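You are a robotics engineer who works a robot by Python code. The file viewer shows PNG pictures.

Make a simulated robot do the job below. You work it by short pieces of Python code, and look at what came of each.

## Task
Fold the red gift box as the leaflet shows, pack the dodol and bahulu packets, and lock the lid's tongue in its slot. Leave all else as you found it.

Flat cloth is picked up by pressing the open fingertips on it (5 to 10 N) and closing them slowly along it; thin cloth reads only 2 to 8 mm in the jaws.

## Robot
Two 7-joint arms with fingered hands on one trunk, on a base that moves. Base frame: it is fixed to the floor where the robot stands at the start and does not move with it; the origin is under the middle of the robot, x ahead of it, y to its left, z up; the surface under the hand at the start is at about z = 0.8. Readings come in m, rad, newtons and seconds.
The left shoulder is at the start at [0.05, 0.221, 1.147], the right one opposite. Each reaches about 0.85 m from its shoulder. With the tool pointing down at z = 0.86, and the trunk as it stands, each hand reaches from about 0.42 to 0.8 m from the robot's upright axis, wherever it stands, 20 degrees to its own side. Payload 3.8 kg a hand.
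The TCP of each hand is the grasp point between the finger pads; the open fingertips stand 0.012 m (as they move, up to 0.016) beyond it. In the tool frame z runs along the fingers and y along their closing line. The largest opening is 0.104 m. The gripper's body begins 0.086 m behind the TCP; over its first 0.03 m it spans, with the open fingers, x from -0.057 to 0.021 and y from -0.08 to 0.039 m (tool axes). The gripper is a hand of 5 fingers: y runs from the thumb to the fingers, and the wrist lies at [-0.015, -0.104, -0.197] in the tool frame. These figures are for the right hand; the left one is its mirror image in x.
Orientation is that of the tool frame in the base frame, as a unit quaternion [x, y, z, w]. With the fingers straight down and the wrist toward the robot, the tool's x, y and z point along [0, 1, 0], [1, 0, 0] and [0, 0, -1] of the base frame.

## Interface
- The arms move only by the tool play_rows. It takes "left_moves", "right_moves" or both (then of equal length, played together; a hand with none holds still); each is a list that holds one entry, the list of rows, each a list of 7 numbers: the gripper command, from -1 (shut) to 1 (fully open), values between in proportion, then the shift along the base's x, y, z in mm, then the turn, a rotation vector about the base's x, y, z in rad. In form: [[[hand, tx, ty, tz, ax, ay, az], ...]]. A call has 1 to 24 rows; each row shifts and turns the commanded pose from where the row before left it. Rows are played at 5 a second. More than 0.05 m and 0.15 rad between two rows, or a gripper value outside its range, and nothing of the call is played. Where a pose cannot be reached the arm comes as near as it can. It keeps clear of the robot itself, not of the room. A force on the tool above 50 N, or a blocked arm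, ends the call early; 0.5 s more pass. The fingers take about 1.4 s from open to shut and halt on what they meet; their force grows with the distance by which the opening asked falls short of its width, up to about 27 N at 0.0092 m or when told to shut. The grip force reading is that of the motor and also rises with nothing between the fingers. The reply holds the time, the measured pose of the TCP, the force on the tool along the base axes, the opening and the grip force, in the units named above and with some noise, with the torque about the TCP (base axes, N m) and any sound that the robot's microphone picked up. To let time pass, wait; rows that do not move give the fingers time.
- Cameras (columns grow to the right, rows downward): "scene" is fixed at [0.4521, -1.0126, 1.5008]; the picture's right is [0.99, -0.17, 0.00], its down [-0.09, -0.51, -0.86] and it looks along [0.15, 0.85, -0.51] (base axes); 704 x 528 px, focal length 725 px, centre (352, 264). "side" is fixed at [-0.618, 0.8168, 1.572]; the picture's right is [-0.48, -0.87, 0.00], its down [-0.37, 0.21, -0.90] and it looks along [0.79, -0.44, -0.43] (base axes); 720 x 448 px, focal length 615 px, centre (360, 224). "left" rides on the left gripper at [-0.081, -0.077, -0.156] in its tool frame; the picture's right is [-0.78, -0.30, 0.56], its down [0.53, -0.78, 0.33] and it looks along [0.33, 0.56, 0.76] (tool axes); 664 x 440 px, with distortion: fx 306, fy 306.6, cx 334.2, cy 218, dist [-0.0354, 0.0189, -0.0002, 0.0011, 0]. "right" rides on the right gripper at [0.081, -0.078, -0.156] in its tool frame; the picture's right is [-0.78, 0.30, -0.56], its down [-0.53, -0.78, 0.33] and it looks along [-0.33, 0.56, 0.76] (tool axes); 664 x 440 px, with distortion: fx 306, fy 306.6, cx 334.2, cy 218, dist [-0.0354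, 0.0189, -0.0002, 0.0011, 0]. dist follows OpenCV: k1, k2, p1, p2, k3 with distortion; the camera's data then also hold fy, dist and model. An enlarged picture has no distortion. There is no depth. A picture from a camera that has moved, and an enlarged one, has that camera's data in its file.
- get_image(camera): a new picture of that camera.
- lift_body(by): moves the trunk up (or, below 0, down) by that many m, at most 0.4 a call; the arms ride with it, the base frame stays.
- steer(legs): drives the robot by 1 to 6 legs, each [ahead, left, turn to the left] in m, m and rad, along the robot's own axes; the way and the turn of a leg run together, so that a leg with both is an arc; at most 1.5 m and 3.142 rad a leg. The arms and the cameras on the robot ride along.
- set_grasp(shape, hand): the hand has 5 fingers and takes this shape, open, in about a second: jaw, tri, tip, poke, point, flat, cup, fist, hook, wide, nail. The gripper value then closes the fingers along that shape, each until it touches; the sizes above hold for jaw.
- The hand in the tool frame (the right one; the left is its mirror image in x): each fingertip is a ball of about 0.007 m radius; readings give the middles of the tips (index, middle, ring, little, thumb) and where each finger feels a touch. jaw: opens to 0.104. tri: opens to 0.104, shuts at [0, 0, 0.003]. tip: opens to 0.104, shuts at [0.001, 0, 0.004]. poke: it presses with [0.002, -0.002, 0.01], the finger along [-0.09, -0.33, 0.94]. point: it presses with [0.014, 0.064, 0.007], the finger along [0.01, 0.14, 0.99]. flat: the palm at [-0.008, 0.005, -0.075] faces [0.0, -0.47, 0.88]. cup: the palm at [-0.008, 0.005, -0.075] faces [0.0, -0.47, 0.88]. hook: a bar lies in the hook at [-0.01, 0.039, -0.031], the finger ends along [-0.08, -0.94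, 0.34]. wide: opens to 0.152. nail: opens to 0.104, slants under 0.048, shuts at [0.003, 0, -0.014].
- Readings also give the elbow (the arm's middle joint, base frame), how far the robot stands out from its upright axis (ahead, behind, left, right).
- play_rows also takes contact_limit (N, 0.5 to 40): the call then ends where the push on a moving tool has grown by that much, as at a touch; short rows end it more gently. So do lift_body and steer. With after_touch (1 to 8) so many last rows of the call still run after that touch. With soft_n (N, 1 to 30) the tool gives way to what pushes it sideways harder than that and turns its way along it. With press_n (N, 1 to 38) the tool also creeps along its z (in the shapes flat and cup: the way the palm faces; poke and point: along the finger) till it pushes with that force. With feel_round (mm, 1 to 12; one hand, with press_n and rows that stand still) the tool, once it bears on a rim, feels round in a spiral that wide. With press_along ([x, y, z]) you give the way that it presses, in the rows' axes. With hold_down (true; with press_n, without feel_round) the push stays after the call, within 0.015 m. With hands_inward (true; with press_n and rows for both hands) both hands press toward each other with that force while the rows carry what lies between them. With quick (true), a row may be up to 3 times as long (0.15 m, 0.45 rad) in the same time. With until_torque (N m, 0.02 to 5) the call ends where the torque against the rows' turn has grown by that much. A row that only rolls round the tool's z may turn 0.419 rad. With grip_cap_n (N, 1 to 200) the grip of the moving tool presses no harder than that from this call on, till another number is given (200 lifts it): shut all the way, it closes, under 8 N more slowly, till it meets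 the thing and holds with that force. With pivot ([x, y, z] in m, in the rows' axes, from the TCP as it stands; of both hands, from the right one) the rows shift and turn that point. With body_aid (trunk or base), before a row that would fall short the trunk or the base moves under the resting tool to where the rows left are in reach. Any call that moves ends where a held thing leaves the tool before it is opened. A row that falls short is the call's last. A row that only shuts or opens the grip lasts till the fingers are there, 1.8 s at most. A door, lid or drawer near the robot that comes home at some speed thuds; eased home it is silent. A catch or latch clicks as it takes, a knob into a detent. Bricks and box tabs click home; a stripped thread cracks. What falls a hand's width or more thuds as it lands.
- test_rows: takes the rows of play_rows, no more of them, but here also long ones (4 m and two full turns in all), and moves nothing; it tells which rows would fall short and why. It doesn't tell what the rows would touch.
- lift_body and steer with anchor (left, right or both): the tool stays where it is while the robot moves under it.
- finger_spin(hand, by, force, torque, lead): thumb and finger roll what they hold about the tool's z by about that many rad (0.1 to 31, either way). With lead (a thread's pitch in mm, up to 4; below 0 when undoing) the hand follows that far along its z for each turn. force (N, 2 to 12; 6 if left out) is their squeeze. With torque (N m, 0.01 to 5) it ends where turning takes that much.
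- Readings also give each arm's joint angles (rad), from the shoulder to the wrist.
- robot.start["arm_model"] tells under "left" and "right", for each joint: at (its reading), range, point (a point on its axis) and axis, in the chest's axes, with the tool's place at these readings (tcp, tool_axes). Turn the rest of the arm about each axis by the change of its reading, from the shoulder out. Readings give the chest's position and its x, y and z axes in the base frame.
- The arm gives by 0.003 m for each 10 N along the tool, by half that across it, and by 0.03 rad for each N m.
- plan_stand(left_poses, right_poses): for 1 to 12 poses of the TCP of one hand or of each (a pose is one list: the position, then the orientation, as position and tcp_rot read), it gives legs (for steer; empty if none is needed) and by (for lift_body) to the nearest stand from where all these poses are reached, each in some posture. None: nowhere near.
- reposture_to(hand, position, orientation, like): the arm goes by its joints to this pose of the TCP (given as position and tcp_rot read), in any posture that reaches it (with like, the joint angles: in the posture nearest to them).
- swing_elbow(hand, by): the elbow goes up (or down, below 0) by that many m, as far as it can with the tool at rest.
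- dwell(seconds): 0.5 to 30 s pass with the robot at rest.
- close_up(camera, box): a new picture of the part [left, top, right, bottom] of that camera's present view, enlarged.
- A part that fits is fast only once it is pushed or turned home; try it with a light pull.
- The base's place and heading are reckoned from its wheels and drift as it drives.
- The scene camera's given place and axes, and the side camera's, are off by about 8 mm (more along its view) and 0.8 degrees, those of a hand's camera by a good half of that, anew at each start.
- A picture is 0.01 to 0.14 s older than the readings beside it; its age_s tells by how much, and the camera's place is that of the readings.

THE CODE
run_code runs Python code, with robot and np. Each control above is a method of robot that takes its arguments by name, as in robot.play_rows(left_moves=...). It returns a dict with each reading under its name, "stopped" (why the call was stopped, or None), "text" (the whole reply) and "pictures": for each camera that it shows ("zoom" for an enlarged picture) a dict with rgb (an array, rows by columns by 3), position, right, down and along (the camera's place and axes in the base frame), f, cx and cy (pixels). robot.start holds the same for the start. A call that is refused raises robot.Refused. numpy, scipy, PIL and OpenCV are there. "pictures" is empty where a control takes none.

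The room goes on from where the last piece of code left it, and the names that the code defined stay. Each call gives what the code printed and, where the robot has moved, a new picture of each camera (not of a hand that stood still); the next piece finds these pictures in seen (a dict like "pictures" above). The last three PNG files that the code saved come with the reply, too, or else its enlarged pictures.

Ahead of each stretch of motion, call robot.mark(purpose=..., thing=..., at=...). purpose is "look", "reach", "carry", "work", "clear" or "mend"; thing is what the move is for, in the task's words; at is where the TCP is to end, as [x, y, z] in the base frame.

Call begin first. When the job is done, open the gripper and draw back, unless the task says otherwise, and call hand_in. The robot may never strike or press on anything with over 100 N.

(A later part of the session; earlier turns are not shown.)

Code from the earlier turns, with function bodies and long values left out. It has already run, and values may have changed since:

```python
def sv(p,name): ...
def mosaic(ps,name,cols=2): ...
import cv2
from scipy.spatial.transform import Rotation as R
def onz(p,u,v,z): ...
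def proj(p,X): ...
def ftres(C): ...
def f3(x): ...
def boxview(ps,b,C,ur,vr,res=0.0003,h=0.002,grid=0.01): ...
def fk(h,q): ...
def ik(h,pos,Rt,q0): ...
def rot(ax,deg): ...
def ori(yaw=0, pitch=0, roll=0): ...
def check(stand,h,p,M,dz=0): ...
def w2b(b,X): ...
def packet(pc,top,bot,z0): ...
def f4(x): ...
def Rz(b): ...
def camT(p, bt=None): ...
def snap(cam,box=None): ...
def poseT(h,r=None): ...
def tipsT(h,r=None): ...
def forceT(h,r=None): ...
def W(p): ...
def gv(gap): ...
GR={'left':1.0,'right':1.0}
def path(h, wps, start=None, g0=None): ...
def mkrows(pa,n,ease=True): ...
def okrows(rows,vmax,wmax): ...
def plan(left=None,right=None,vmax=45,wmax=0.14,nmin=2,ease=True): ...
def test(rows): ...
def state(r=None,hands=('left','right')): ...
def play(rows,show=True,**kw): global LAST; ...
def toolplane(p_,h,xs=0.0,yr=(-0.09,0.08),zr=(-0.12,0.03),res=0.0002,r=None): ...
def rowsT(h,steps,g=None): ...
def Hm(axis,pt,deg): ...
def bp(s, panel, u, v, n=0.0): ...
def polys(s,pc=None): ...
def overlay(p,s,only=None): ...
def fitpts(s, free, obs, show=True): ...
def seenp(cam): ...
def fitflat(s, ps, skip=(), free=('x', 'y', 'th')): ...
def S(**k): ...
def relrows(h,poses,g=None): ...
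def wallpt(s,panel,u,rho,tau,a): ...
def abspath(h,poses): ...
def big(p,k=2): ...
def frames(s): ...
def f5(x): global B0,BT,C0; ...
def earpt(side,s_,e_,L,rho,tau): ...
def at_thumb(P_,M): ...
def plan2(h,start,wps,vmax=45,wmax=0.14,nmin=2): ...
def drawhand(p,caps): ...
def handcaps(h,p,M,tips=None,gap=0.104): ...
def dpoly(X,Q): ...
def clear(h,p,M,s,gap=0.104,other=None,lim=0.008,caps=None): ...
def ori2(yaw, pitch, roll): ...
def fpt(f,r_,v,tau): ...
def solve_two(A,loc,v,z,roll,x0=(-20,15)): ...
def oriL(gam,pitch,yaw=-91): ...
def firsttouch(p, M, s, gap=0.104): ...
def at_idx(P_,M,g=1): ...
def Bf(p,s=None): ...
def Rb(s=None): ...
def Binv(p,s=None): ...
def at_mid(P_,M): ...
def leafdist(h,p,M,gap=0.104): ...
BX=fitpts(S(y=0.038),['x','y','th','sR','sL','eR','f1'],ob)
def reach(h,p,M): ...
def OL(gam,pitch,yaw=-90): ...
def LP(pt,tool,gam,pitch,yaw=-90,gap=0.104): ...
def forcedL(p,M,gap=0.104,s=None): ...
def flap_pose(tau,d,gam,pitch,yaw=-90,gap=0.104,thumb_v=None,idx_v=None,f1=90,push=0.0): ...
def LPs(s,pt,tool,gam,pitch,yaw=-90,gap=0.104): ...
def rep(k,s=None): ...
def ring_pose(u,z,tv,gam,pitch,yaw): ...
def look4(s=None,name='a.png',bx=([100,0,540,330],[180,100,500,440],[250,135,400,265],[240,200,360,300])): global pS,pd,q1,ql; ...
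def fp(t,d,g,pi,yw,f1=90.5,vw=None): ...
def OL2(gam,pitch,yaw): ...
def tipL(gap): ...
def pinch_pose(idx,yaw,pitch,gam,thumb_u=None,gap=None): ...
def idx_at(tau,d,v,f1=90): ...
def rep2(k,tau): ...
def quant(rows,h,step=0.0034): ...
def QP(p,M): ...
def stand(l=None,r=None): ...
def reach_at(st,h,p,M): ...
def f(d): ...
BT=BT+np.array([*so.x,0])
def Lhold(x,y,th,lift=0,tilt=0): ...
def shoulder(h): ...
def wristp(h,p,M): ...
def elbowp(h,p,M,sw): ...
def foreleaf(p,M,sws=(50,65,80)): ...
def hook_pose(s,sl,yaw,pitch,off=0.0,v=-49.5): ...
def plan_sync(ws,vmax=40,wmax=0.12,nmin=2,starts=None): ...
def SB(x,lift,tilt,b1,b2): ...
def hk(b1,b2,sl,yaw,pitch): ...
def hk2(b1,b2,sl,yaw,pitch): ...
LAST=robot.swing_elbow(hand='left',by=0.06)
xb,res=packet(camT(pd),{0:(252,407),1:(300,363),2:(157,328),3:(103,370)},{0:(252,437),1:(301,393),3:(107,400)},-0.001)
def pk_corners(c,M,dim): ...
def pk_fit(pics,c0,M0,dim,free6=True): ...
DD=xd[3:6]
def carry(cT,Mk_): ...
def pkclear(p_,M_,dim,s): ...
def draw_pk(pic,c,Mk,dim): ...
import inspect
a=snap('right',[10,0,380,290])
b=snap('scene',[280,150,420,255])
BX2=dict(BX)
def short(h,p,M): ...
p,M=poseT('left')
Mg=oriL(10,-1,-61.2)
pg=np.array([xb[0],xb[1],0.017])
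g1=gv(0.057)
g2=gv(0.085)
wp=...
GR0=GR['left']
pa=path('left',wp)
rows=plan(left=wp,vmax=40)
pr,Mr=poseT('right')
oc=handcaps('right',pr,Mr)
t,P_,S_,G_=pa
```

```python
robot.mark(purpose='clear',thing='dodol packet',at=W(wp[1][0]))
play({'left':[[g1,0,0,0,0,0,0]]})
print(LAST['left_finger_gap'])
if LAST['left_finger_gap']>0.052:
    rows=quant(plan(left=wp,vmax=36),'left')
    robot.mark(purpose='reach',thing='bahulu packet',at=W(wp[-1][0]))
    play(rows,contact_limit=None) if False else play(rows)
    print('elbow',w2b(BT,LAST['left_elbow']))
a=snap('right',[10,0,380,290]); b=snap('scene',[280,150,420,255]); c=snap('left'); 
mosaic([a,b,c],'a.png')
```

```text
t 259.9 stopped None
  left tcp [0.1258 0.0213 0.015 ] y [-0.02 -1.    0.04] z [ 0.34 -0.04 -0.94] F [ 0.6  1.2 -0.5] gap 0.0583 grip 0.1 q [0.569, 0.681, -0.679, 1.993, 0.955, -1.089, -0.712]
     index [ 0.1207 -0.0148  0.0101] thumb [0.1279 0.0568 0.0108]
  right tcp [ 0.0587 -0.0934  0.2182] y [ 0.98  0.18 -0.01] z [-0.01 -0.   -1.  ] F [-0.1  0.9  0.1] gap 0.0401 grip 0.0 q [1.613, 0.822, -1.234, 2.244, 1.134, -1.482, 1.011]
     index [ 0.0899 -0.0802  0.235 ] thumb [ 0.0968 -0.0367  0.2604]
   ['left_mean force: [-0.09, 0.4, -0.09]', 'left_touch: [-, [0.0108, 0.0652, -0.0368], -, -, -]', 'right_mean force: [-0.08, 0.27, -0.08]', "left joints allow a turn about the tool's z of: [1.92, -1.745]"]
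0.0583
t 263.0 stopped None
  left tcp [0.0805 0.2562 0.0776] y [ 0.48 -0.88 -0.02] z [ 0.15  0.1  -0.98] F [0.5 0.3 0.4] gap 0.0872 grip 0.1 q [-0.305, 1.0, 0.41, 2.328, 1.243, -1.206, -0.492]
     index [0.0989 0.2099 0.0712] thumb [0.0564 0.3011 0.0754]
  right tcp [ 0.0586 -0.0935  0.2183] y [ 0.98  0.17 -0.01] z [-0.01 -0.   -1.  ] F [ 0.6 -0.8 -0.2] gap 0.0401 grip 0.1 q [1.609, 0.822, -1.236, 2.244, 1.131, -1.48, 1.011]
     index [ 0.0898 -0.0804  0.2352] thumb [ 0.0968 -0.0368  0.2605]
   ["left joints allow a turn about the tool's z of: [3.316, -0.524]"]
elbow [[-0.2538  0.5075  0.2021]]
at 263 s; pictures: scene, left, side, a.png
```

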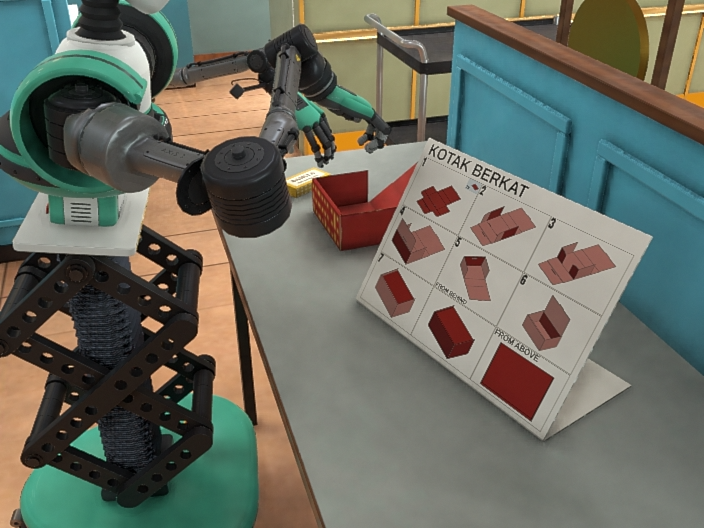

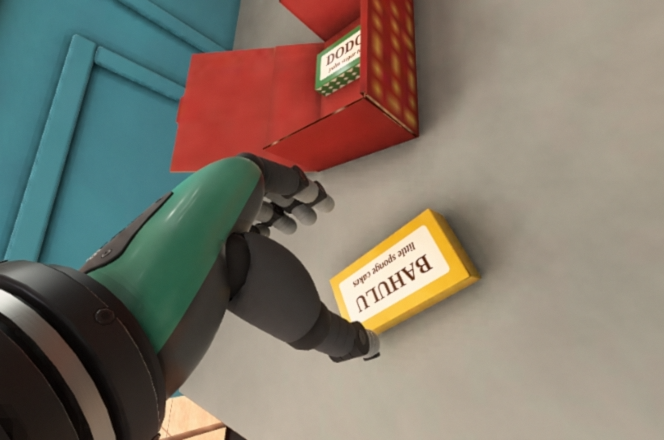

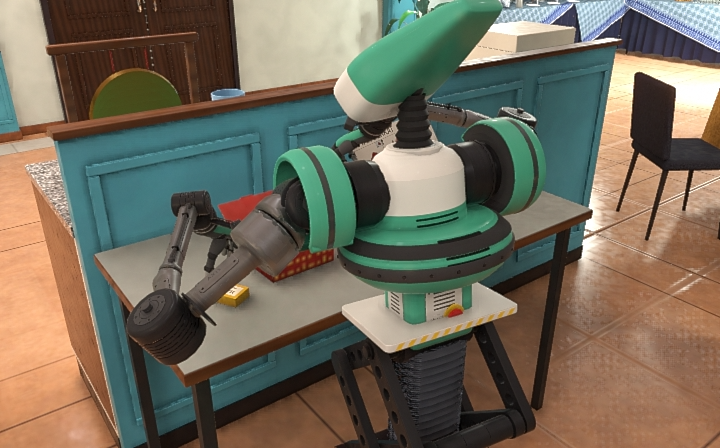

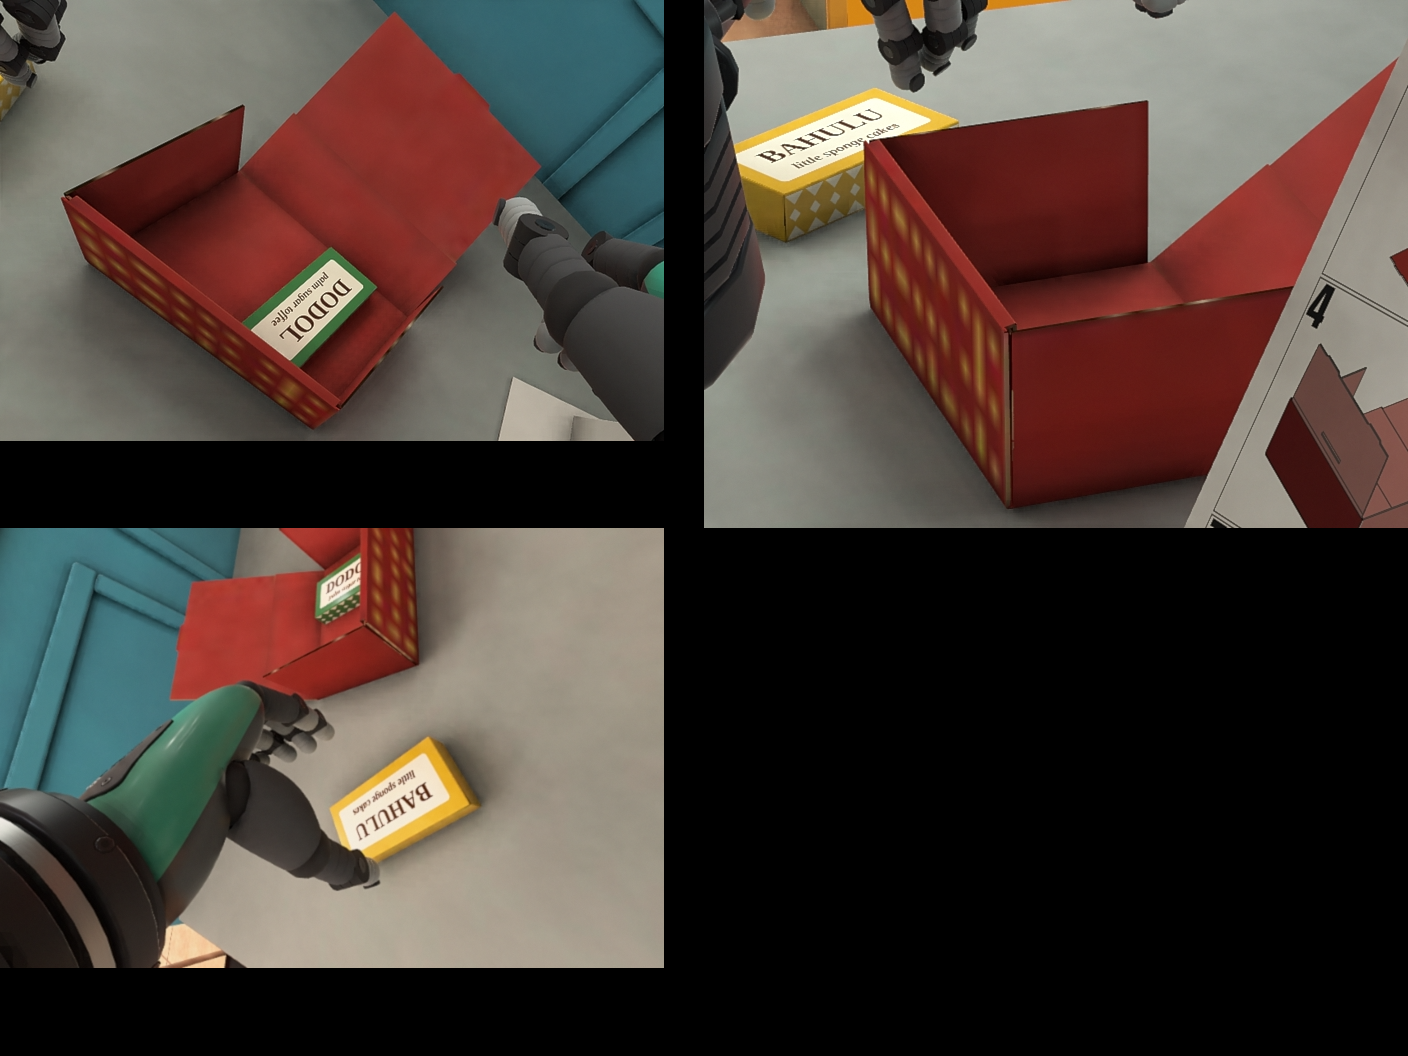

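```python
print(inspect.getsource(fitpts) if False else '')
cb=snap('left',[310,190,510,350]); cx=snap('left',[160,0,440,190])
sv(cb,'a.png'); sv(cx,'b.png'); 
mosaic([overlay(a,BX2),overlay(b,BX2),overlay(cx,BX2)],'c.png')
print({k:np.round(v,4).tolist() for k,v in polys(dict(BX,x=0,y=0,th=0)).items() if k in('sL','sR','front','strip','lid','back')})
```

```text
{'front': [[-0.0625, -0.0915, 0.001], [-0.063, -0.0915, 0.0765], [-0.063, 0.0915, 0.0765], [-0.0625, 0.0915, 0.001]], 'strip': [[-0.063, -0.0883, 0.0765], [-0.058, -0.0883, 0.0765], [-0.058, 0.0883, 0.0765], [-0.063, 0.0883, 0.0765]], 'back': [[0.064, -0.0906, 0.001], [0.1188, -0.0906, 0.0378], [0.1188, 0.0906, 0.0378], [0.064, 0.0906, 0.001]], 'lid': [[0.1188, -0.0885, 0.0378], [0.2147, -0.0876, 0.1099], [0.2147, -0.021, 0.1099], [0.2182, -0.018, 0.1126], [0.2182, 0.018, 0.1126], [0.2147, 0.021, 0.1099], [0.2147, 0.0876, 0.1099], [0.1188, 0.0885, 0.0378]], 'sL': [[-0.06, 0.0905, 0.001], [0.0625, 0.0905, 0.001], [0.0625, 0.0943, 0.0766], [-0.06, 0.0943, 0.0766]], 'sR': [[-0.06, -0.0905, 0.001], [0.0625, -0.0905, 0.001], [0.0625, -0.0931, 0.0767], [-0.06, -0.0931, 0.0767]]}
at 263 s; pictures: a.png, b.png, c.png
```

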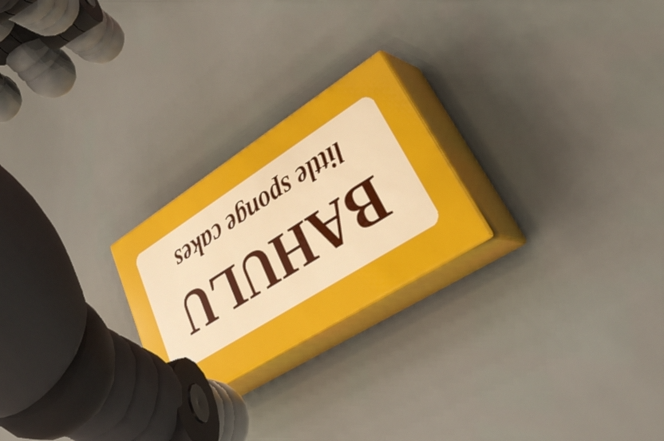

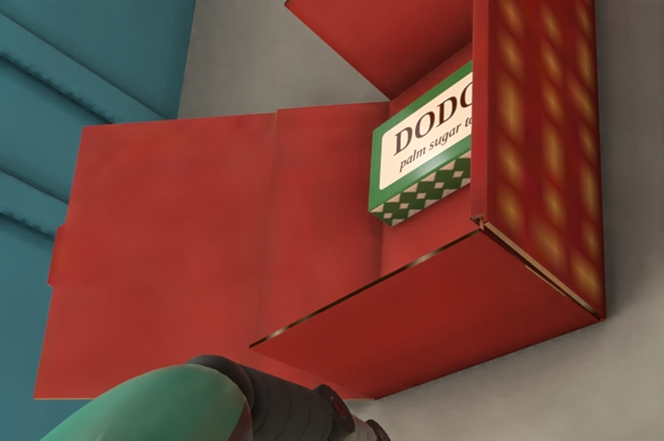

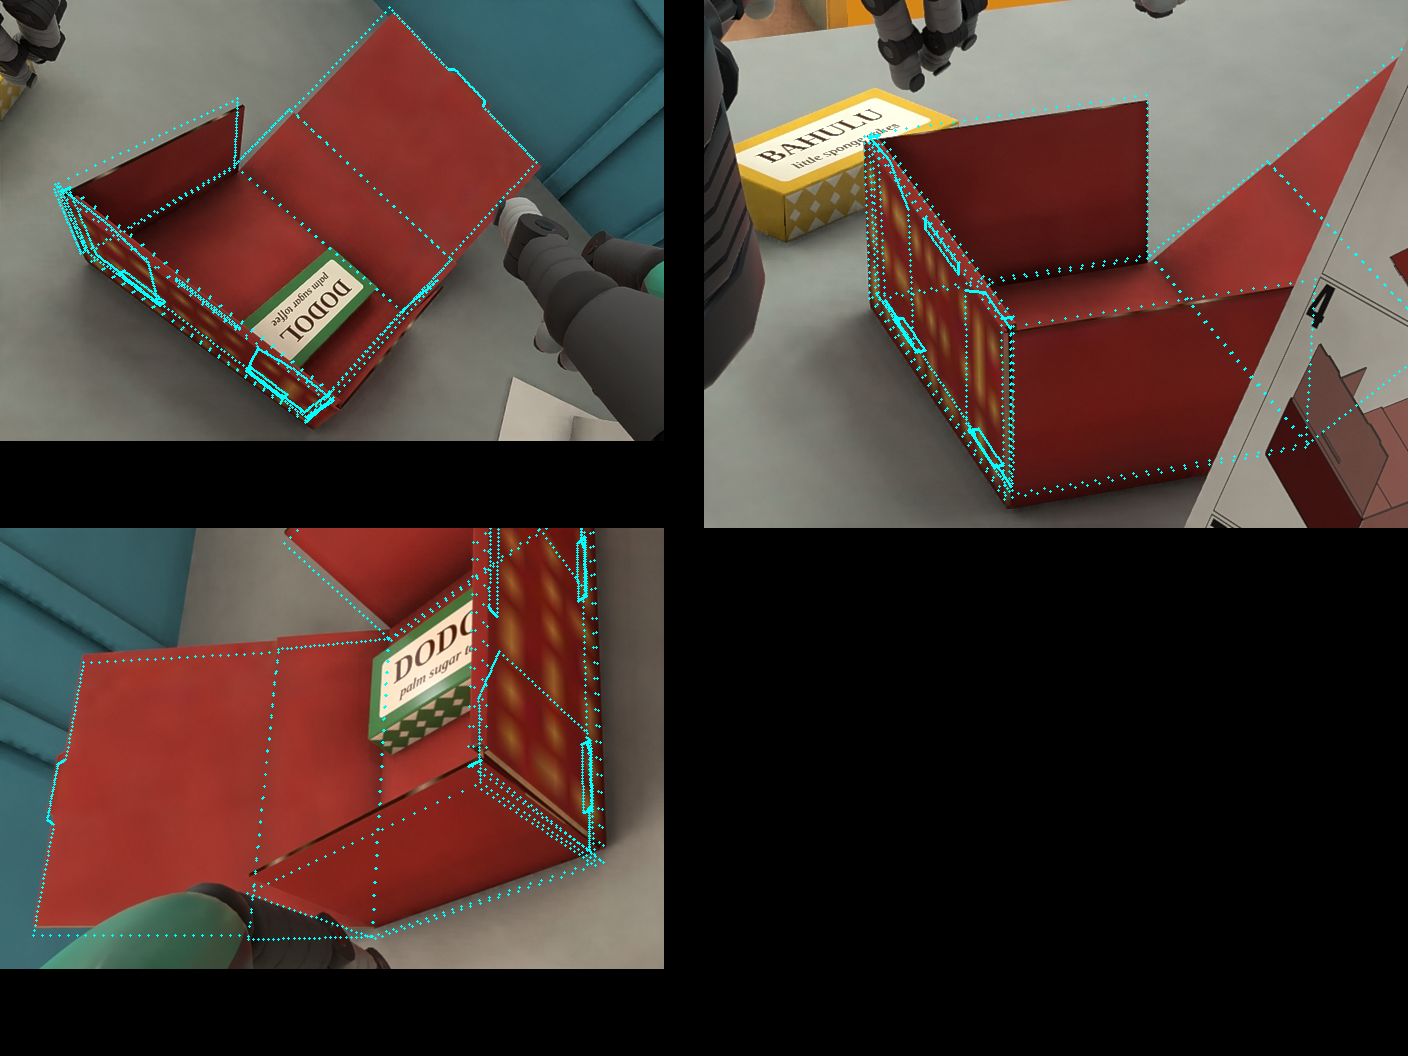

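```python
obs=[(cx,'lid',.25,.0876,34,399),(cx,'lid',.25,-.0876,83,127),(cx,'back',.13,-.0906,277,110),(cx,'sL',.0625,.1662,250,347),(cx,'sL',.0625,.0905,377,398),(cx,'sL',-.06,.1662,482,227),(cx,'sR',.0625,-.1662,286,3),(cx,'floor',-.0635,.0915,606,319),
(a,'lid',.25,.0876,394,12),(a,'lid',.25,-.0876,541,167),(a,'sL',.0625,.1662,244,105),(a,'sL',-.06,.1662,68,193),(a,'sR',.0625,-.1662,443,287),(a,'sR',-.06,-.1662,340,406),(a,'floor',-.0635,-.0915,314,429)]
s1=fitpts(BX2,['x','y','z','th','sL','sR','b1','b2'],obs)
print(s1)
x1,r=packet(camT(cb),{0:(494,236),1:(381,51),2:(111,247)},{0:(526,241),1:(421,70)},-0.001); print(x1,r)
print('dodol',[Binv(onz(camT(a),*uv,0.0195),s1) for uv in((331,247),(377,287))],[Binv(onz(camT(cx),*uv,0.0195),s1) for uv in((369,209),(373,131))])
mosaic([overlay(a,s1),overlay(b,s1),overlay(cx,s1)],'c.png')
```

```text
{'x': 0.1106, 'y': 0.0384, 'z': 0.0208, 'th': 8.7613, 'sL': -103.3014, 'sR': 289.2744, 'b1': -13.446, 'b2': -92.6165} res mm [ 16.5 -91.2  -7.   39.2  74.6   2.   25.8 -30.8 -12.5 -46.2 -44.    5.3
  15.7 -43.8 -58.1 -83.1  22.4  59.4 -88.7 -57.8 -77.4   6.9  14.2 -38.9
 -41.   13.2  25.  -63.1 -31.9 -93.9]
{'x': 0.11064647202790892, 'y': 0.0383642602171839, 'th': 8.761316528937273, 'z': 0.020814606083374924, 'rx': 0, 'ry': 0, 'sR': 289.2744070788302, 'sL': -103.30143979151097, 'eR': 90, 'eL': 90, 'f1': 89.63372148318274, 'f2': 90, 'f3': 90, 'b1': -13.44603172352129, 'b2': -92.61646265791435}
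[0.0802 0.2615 0.4857 0.11   0.0551 0.0236] [-0.9 -0.9  1.   0.3 -0.1 -0.2  1.2  0.9 -1.2 -0. ]
dodol [array([ 0.071 , -0.0074,  0.0195]), array([ 0.0637, -0.0561,  0.0195])] [array([ 0.071 , -0.0077,  0.0195]), array([ 0.0645, -0.0557,  0.0195])]
at 263 s; pictures: c.png
```

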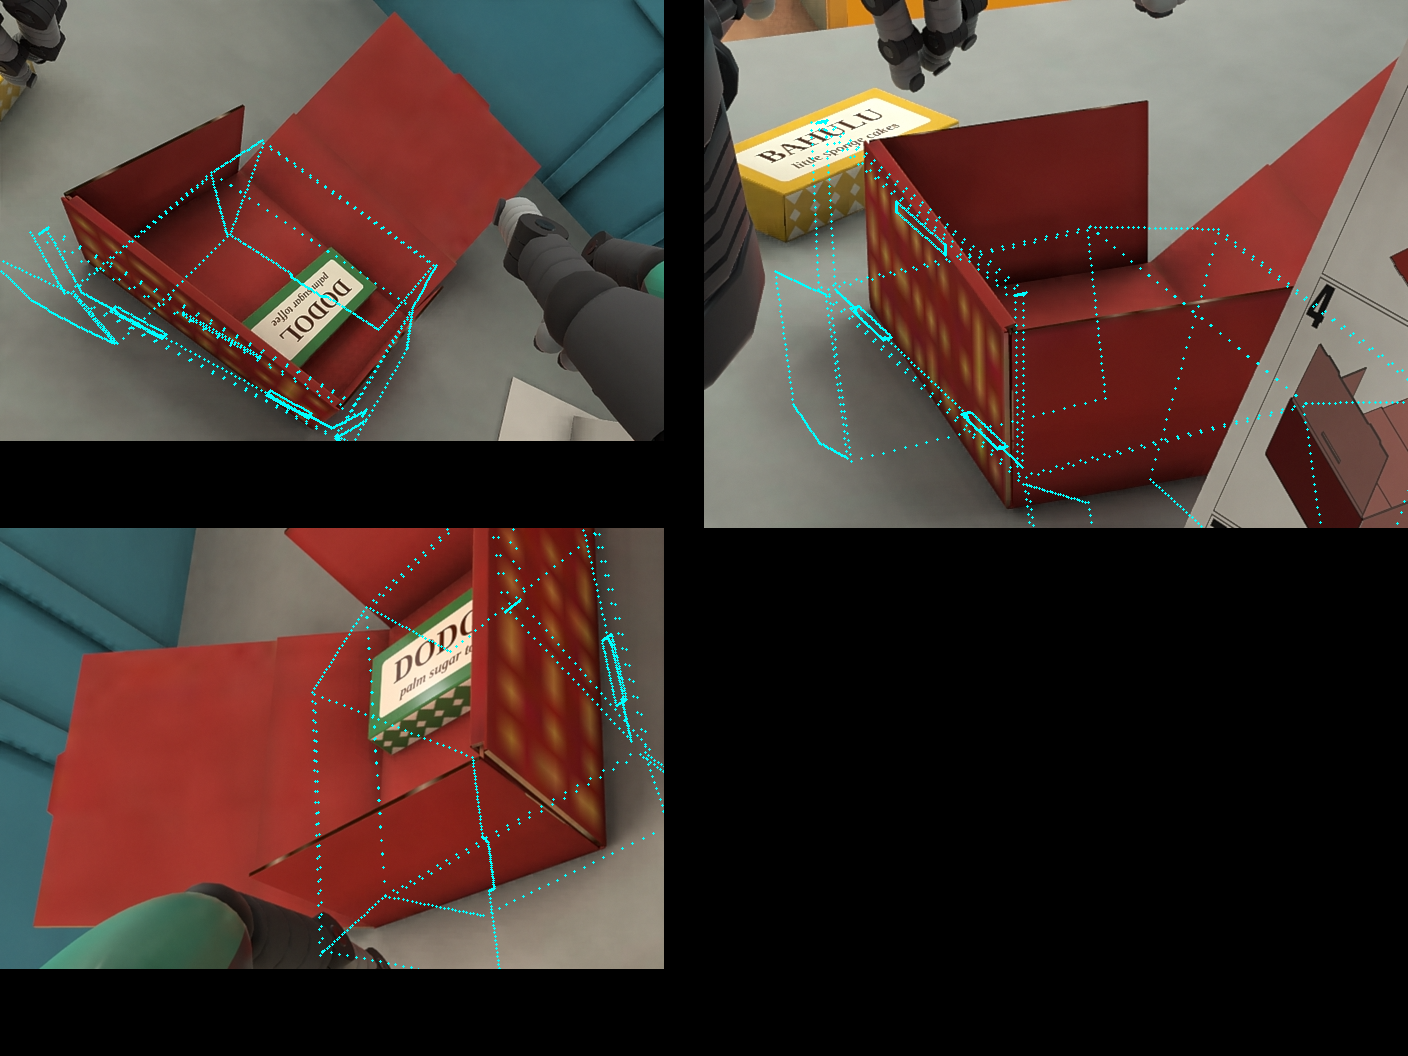

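```python
print(bp(BX,'lid',250,87.6),bp(BX,'lid',.25,.0876))
obs2=[(o[0],o[1],o[2]*1000,o[3]*1000,o[4],o[5]) for o in obs]
s1=fitpts(BX2,['x','y','z','th','sL','sR','b1','b2'],obs2)
s1=fitpts(BX2,['x','y','th','sL','sR','b1','b2'],obs2)
print('dodol',[Binv(onz(camT(a),*uv,0.0195),s1) for uv in((331,247),(377,287))],[Binv(onz(camT(cx),*uv,0.0195),s1) for uv in((369,209),(373,131))])
mosaic([overlay(a,s1),overlay(b,s1),overlay(cx,s1)],'c.png')
```

```text
[0.3411 0.1452 0.1099] [ 0.1418  0.0569 -0.0402]
{'x': 0.1253, 'y': 0.0464, 'z': 0.0008, 'th': 0.4908, 'sL': 88.0447, 'sR': 87.609, 'b1': 34.8539, 'b2': 1.3448} res mm [ 0.4 -1.3  0.8 -0.5  0.6 -0.3 -0.3  0.2 -0.2 -0.2 -1.2  1.2 -0.7 -0.4
 -0.4 -1.4 -0.9  0.3 -1.3 -1.   0.1  1.  -0.1  0.6 -0.1 -1.1  1.1 -0.4
 -1.4 -0.7]
{'x': 0.1257, 'y': 0.0463, 'th': 0.5104, 'sL': 87.8998, 'sR': 87.5013, 'b1': 35.564, 'b2': 0.7175} res mm [ 0.5 -1.4  0.9 -0.7  0.8 -0.4  0.2  0.6  0.1  0.  -1.   1.8 -0.2  0.2
 -0.3 -1.1 -1.   0.4 -1.3 -0.9  0.2  1.4  0.3  0.9 -0.1 -0.9  1.4 -0.3
 -1.2 -0.8]
dodol [array([ 0.0562, -0.0049,  0.0195]), array([ 0.056 , -0.0542,  0.0195])] [array([ 0.0562, -0.0052,  0.0195]), array([ 0.0567, -0.0537,  0.0195])]
at 263 s; pictures: c.png
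```

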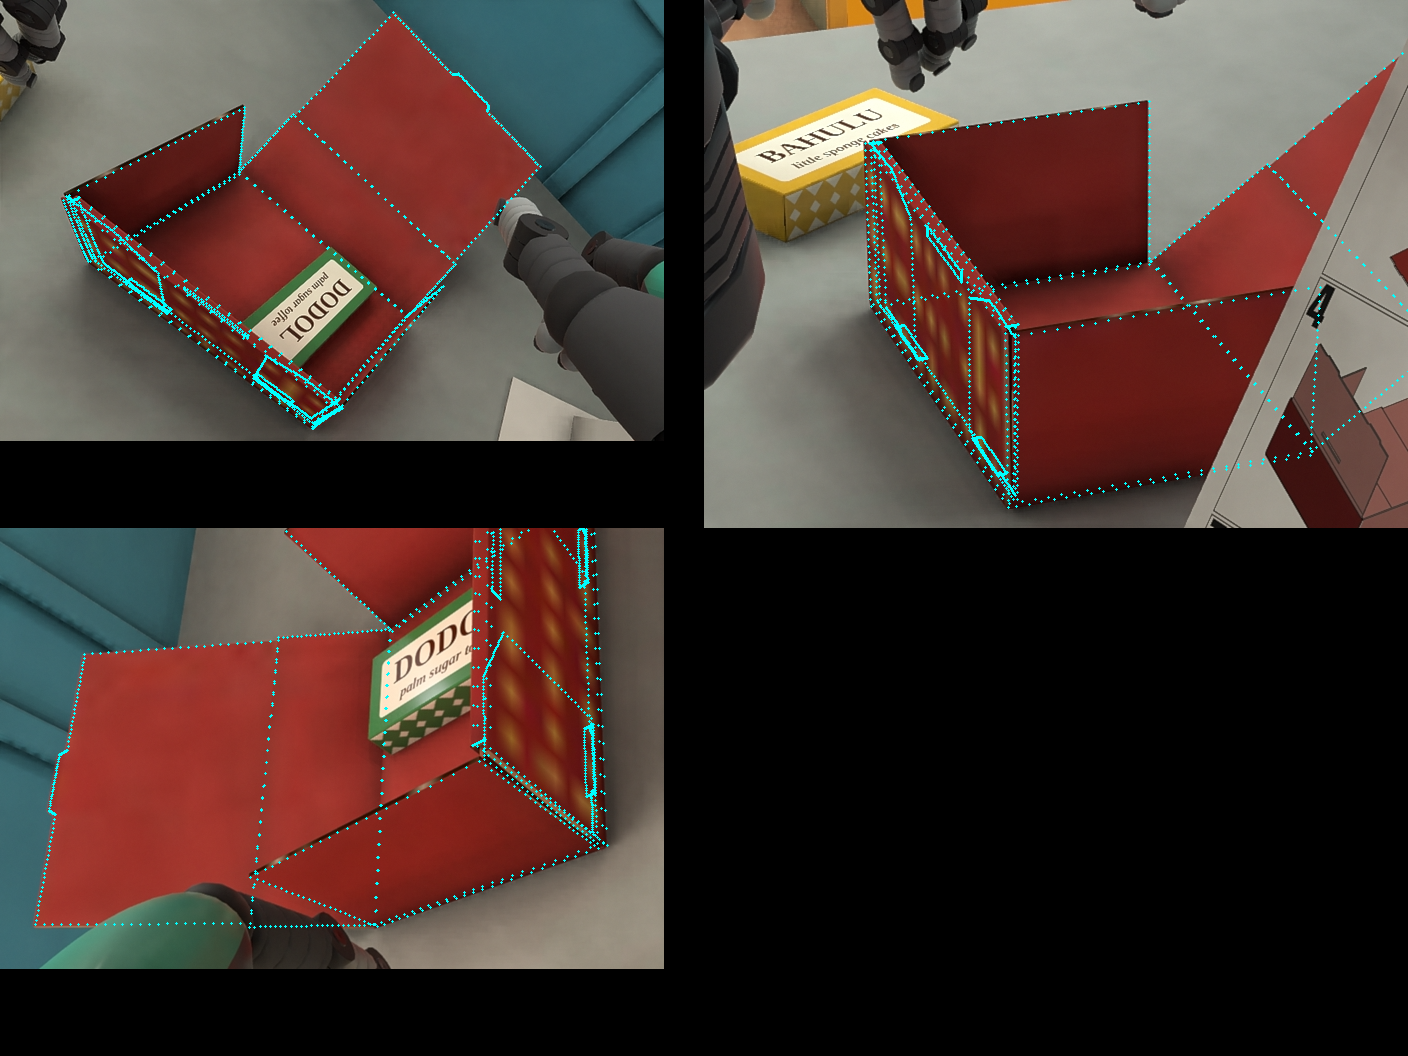

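```python
BX=dict(s1)
def drawhand(pic,h,gap=None,names=None):
    p,M=poseT(h); pc=camT(pic); im=np.ascontiguousarray(np.asarray(pic['rgb']).astype(np.uint8)).copy()
    for n,c_,r in handcaps(h,p,M,gap=gap or LAST[h+'_finger_gap']):
        if names and not n.startswith(names): continue
        d=(c_-pc['position'])@pc['along']
        if d<0.02: continue
        uv=proj(pc,c_)[0]; cv2.circle(im,(int(uv[0]),int(uv[1])),int(r*pc['f']/d),(255,0,255),1)
    return dict(pic,rgb=im)
c1=snap('left',[100,100,460,400]); c2=snap('scene',[280,80,400,170]); c3=snap('side',[170,190,290,290])
mosaic([c1,drawhand(c1,'left',names=('thumb','index')),c3,drawhand(c3,'left',names=('thumb',))],'a.png')
print(tipsT('left'), LAST['left_fingertips'] if 'left_fingertips' in LAST else [k for k in LAST])
```

```text
[[0.0989 0.2099 0.0712]
 [0.1137 0.2184 0.0739]
 [0.1285 0.2251 0.0817]
 [0.1378 0.2319 0.0988]
 [0.0564 0.3011 0.0754]] [[-0.0068, 0.0496, 0.0042], [0.0105, 0.0491, 0.0046], [0.0278, 0.0502, -0.0002], [0.042, 0.0483, -0.015], [-0.0002, -0.0509, 0.0032]]
at 263 s; pictures: a.png
```

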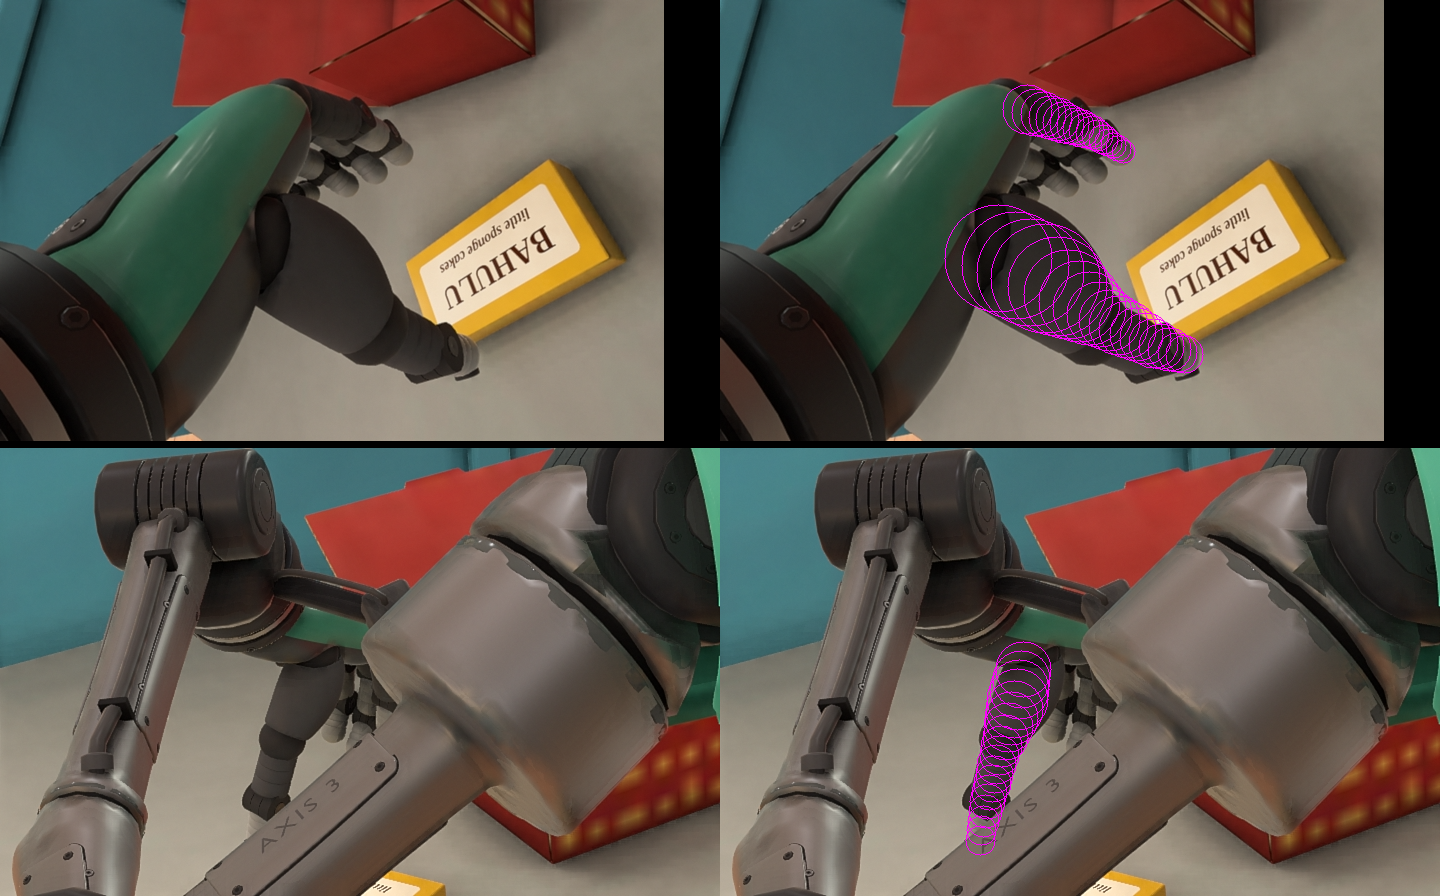

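```python
xb=x1.copy(); DB=xb[3:6].copy(); ang=np.degrees(xb[2])
Mg=oriL(10,-1,ang-90); ax=np.array([np.cos(xb[2]),np.sin(xb[2]),0])
pg=np.array([xb[0],xb[1],0.018])-0.004*ax
print(clear('left',pg,Mg,BX,gap=0.075))
rows=quant(plan(left=[(pg+[0,0,0.025],Mg,gv(0.08)),(pg,Mg,gv(0.072))],vmax=22),'left')
robot.mark(purpose='reach',thing='bahulu packet',at=W(pg))
play(rows,show=False)
print(LAST['stopped'],poseT('left')[0],LAST['left_touch'] if 'left_touch' in LAST else '')
if not LAST['stopped']:
    play({'left':[[-1,0,0,0,0,0,0]]*3},grip_cap_n=12)
print('elbow',w2b(BT,LAST['left_elbow']))
cb=snap('left',[230,130,590,400]); b=snap('scene',[270,140,370,215]); mosaic([cb,b],'a.png')
```

```text
{'index0/table': 7}
None [0.0778 0.261  0.0179] 
t 266.0 stopped None
  left tcp [0.0777 0.2609 0.0179] y [ 0.47 -0.88 -0.02] z [ 0.15  0.1  -0.98] F [0.3 0.2 0.8] gap 0.0481 grip 12.1 q [-0.367, 0.935, 0.312, 2.253, 1.162, -1.086, -0.602]
     index [0.0871 0.2336 0.0124] thumb [0.0607 0.2936 0.0151]
  right tcp [ 0.0587 -0.0934  0.2183] y [ 0.98  0.17 -0.01] z [-0.01 -0.   -1.  ] F [ 0.1 -0.   0.2] gap 0.0401 grip 0.2 q [1.609, 0.822, -1.236, 2.244, 1.131, -1.48, 1.011]
     index [ 0.0899 -0.0803  0.2352] thumb [ 0.0969 -0.0368  0.2605]
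   ['left_mean force: [0.1, -0.06, -0.02]', 'left_touch: [[-0.0059, 0.0243, 0.0042], [0.0111, 0.0236, 0.0034], [0.0276, 0.0225, -0.0003], -, [0.0004, -0.0312, 0.0032]]', 'right_mean force: [-0.03, -0.01, -0.07]', "left joints allow a turn about the tool's z of: [3.316, -2.793]"]
elbow [[-0.2737  0.4975  0.1854]]
at 266 s; pictures: scene, left, side, a.png
```

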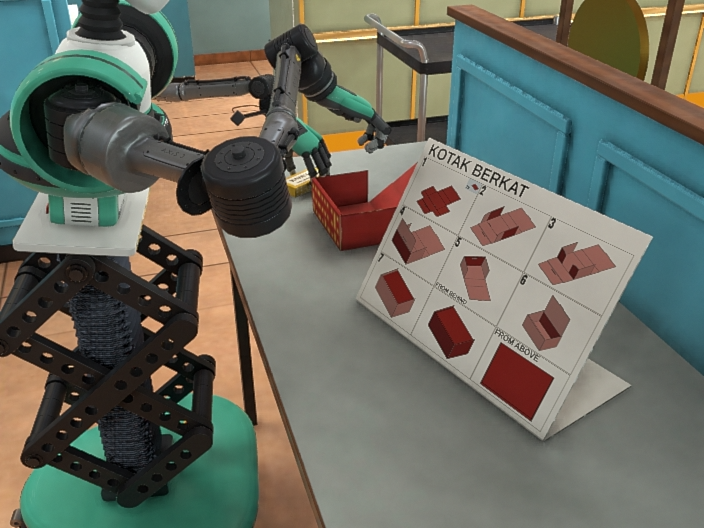

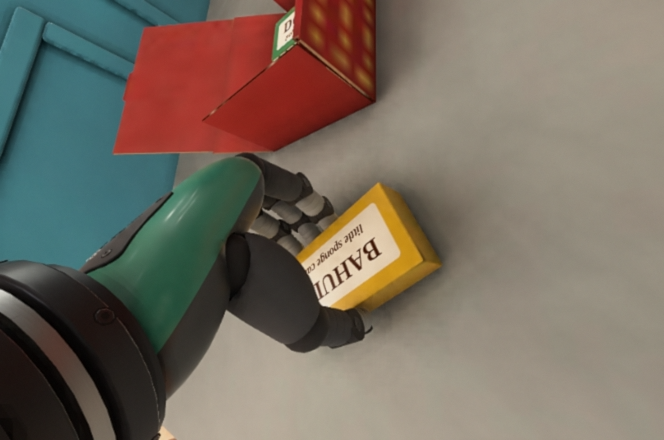

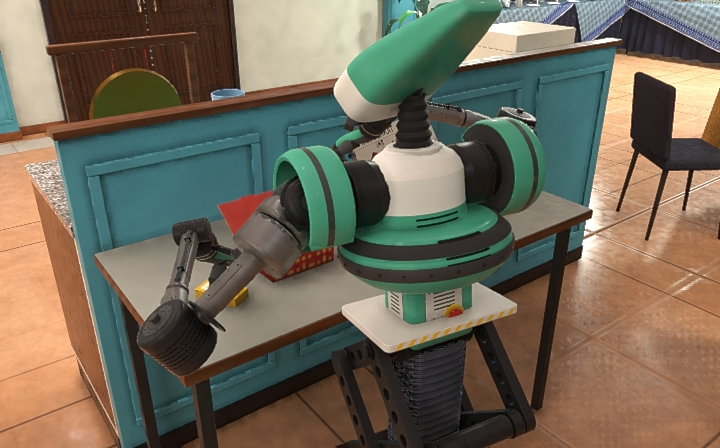

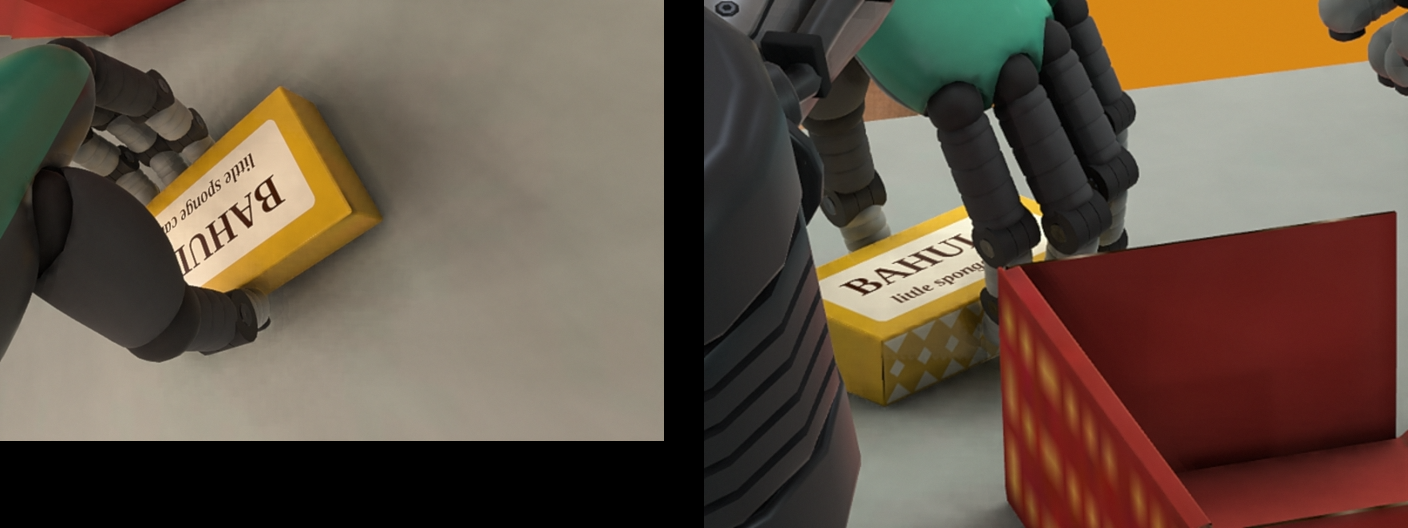

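```python
c0=np.array([xb[0],xb[1],-0.001+DB[2]/2]); M0=rot('z',ang)
cK,MK=pk_fit([(cb,{0:(353,212),1:(281,86),4:(384,219),5:(314,104)})],c0,M0,DB,free6=False)
print(cK,R.from_matrix(MK).as_euler('zyx',degrees=True))
p,M=poseT('left'); relc=M.T@(cK-p); relk=M.T@MK; print(relc)
tc=np.array([[-0.0059,0.0243,0.0042],[0.0111,0.0236,0.0034],[0.0276,0.0225,-0.0003],[0.0004,-0.0312,0.0032]])
print('touch in packet',(relk.T@(tc-relc).T).T)
mosaic([draw_pk(cb,cK,MK,DB),draw_pk(b,cK,MK,DB)],'a.png')
```

```text
res [-0.1 -0.  -0.1  0.1  0.2  0.2 -0.  -0.3]
[0.0776 0.2653 0.0108] [29.1665 -0.005   0.0053]
[ 0.0008 -0.0038  0.0074]
touch in packet [[-0.0076 -0.028   0.0016]
 [ 0.009  -0.0276  0.0053]
 [ 0.0246 -0.0269  0.0118]
 [-0.0006  0.0274  0.0045]]
at 266 s; pictures: a.png
```

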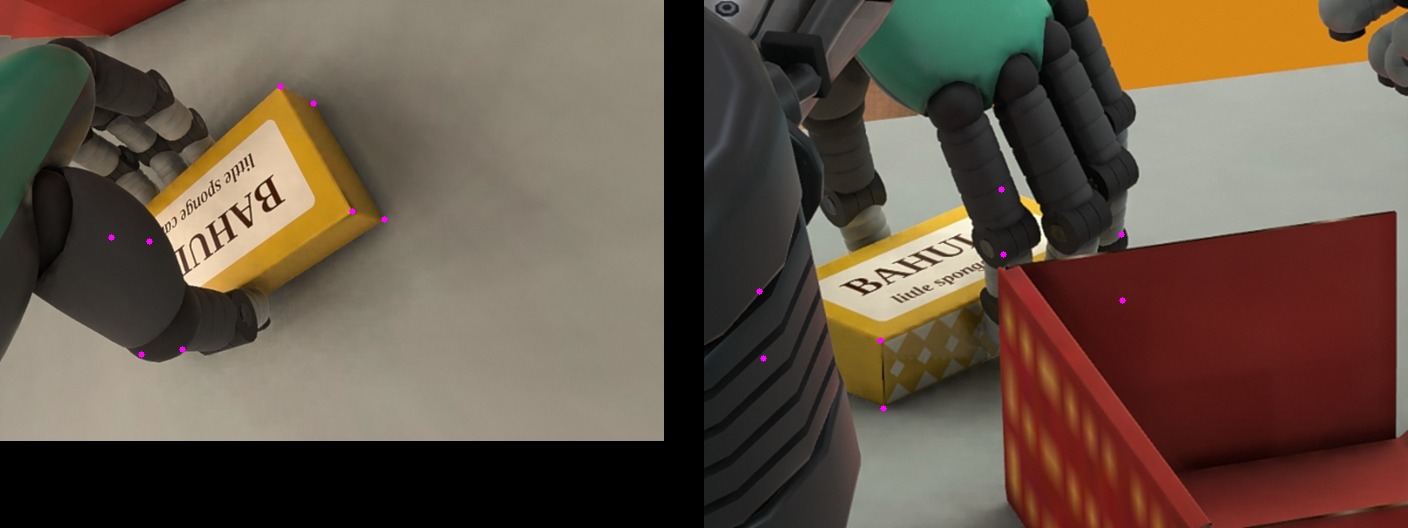

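```python
Mb=rot('z',BX['th']); vb=0.040
wp=[carry(cK+[0,0,0.05],MK),carry(cK+[0.012,-0.035,0.10],rot('z',22)),carry(Bf([0.002,0.12,0.122],BX),rot('z',6)),carry(Bf([0.012,vb+0.008,0.115],BX),Mb),carry(Bf([0.013,vb,0.085],BX),Mb),carry(Bf([0.012,vb,0.055],BX),Mb)]
rows=plan(left=wp,vmax=30,wmax=0.1); print(len(rows['left']))
pr,Mr=poseT('right'); oc=handcaps('right',pr,Mr)
t,P_,S_,G_=path('left',wp)
for tt in np.linspace(0,t[-1],22):
    print(P_(tt).round(3),clear('left',P_(tt),S_(tt).as_matrix(),BX,gap=0.055,other=oc,lim=0.014),pkclear(P_(tt),S_(tt).as_matrix(),DB,BX))
pf,Mf,_=carry(Bf([0.004,vb,0.0135],BX),Mb); print(Binv(pf,BX),clear('left',pf,Mf,BX,gap=0.06,lim=0.014))
test(rows)
```

```text
15
[0.078 0.261 0.018] {'index0/table': 7, 'middle0/table': 9, 'thumb0/table': 9} {}
[0.078 0.261 0.035] {} {}
[0.078 0.261 0.051] {} {}
[0.078 0.261 0.066] {} {}
[0.079 0.258 0.082] {} {}
[0.081 0.248 0.098] {} {}
[0.085 0.237 0.111] {} {}
[0.089 0.225 0.118] {} {}
[0.095 0.215 0.121] {} {}
[0.101 0.205 0.124] {} {}
[0.109 0.195 0.126] {} {}
[0.116 0.183 0.128] {} {}
[0.122 0.171 0.129] {} {}
[0.126 0.158 0.129] {} {}
[0.129 0.141 0.129] {} {}
[0.132 0.122 0.127] {} {}
[0.134 0.104 0.125] {} {}
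[0.135 0.092 0.123] {} {}
[0.136 0.086 0.113] {} {}
[0.136 0.083 0.094] {} {'strip': 15, 'inner': 14}
[0.136 0.083 0.078] {'thumb0/sL': 14} {'strip': 16, 'inner': 14}
[0.135 0.083 0.062] {'thumb1/sL': 13, 'thumb0/sL': 13} {'strip': 16, 'inner': 13}
[0.0019 0.0362 0.0206] {'index0/floor': 8, 'middle0/floor': 9, 'thumb0/sL': 9, 'thumb0/floor': 10, 'thumb1/sL': 10, 'index0/table': 10, 'middle0/table': 11, 'thumb0/table': 12, 'thumb2/sL': 13}
15 rows: every row is in reach
left fingertips at the last pose, as now bent (base frame): [[0.699, 0.291, 0.858], [0.716, 0.294, 0.86], [0.732, 0.296, 0.867], [0.743, 0.301, 0.882], [0.696, 0.358, 0.861]]
at 266 s; pictures: scene, side
```

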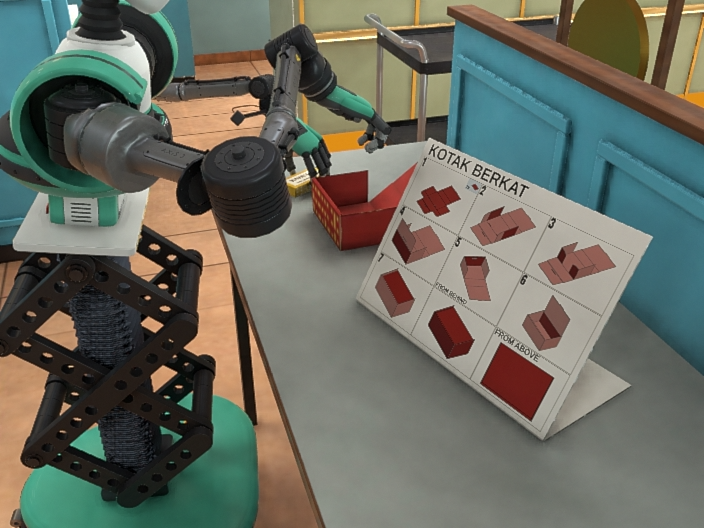

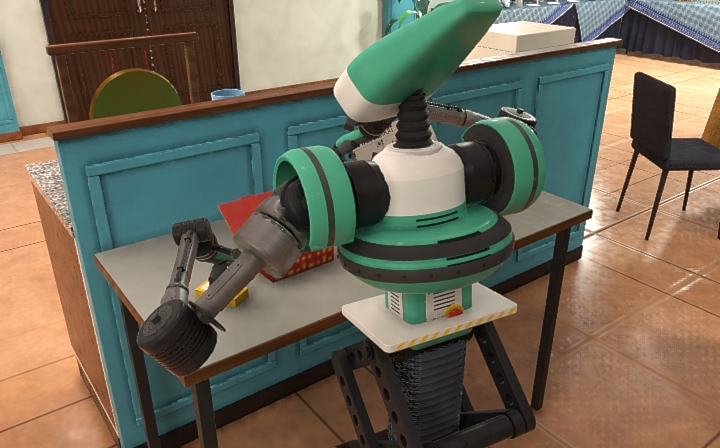

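```python
vb=0.042
wp=[carry(cK+[0,0,0.05],MK),carry(cK+[0.012,-0.035,0.10],rot('z',22)),carry(Bf([0.002,0.12,0.122],BX),rot('z',6)),carry(Bf([0.012,vb+0.004,0.118],BX),Mb),carry(Bf([0.013,vb,0.088],BX),Mb),carry(Bf([0.012,vb,0.048],BX),Mb)]
rows=plan(left=wp,vmax=26,wmax=0.1)
robot.mark(purpose='carry',thing='bahulu packet',at=W(carry(Bf([0.004,vb,0.0135],BX),Mb)[0]))
play(rows)
print('elbow',w2b(BT,LAST['left_elbow']))
a=snap('right',[10,0,380,290]); b=snap('scene',[280,150,420,255]); cb=snap('left',[230,130,590,400])
p,M=poseT('left'); mosaic([draw_pk(x,p+M@relc,M@relk,DB) for x in(a,b,cb)]+[overlay(a,BX)],'a.png')
```

```text
t 270.2 stopped None
  left tcp [0.1366 0.0835 0.0551] y [-0.01 -1.   -0.02] z [ 0.17  0.01 -0.98] F [ 0.5  0.6 -0.4] gap 0.0466 grip 11.8 q [0.672, 0.798, -0.588, 1.943, 1.26, -1.278, -0.737]
     index [0.1308 0.0554 0.0494] thumb [0.1365 0.1204 0.0519]
  right tcp [ 0.0587 -0.0935  0.2183] y [ 0.98  0.17 -0.01] z [-0.01 -0.   -1.  ] F [-0.6  0.9  0.2] gap 0.0401 grip 0.1 q [1.609, 0.822, -1.236, 2.244, 1.131, -1.48, 1.011]
     index [ 0.0899 -0.0804  0.2351] thumb [ 0.0969 -0.0369  0.2605]
   ['left_touch: [[-0.0057, 0.0224, 0.0038], [0.0108, 0.023, 0.0044], [0.0272, 0.0226, -0.0001], -, [0.0003, -0.0318, 0.003]]', "left joints allow a turn about the tool's z of: [2.443, -2.618]"]
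elbow [[-0.0981  0.4178  0.1733]]
at 270 s; pictures: scene, left, side, a.png
```

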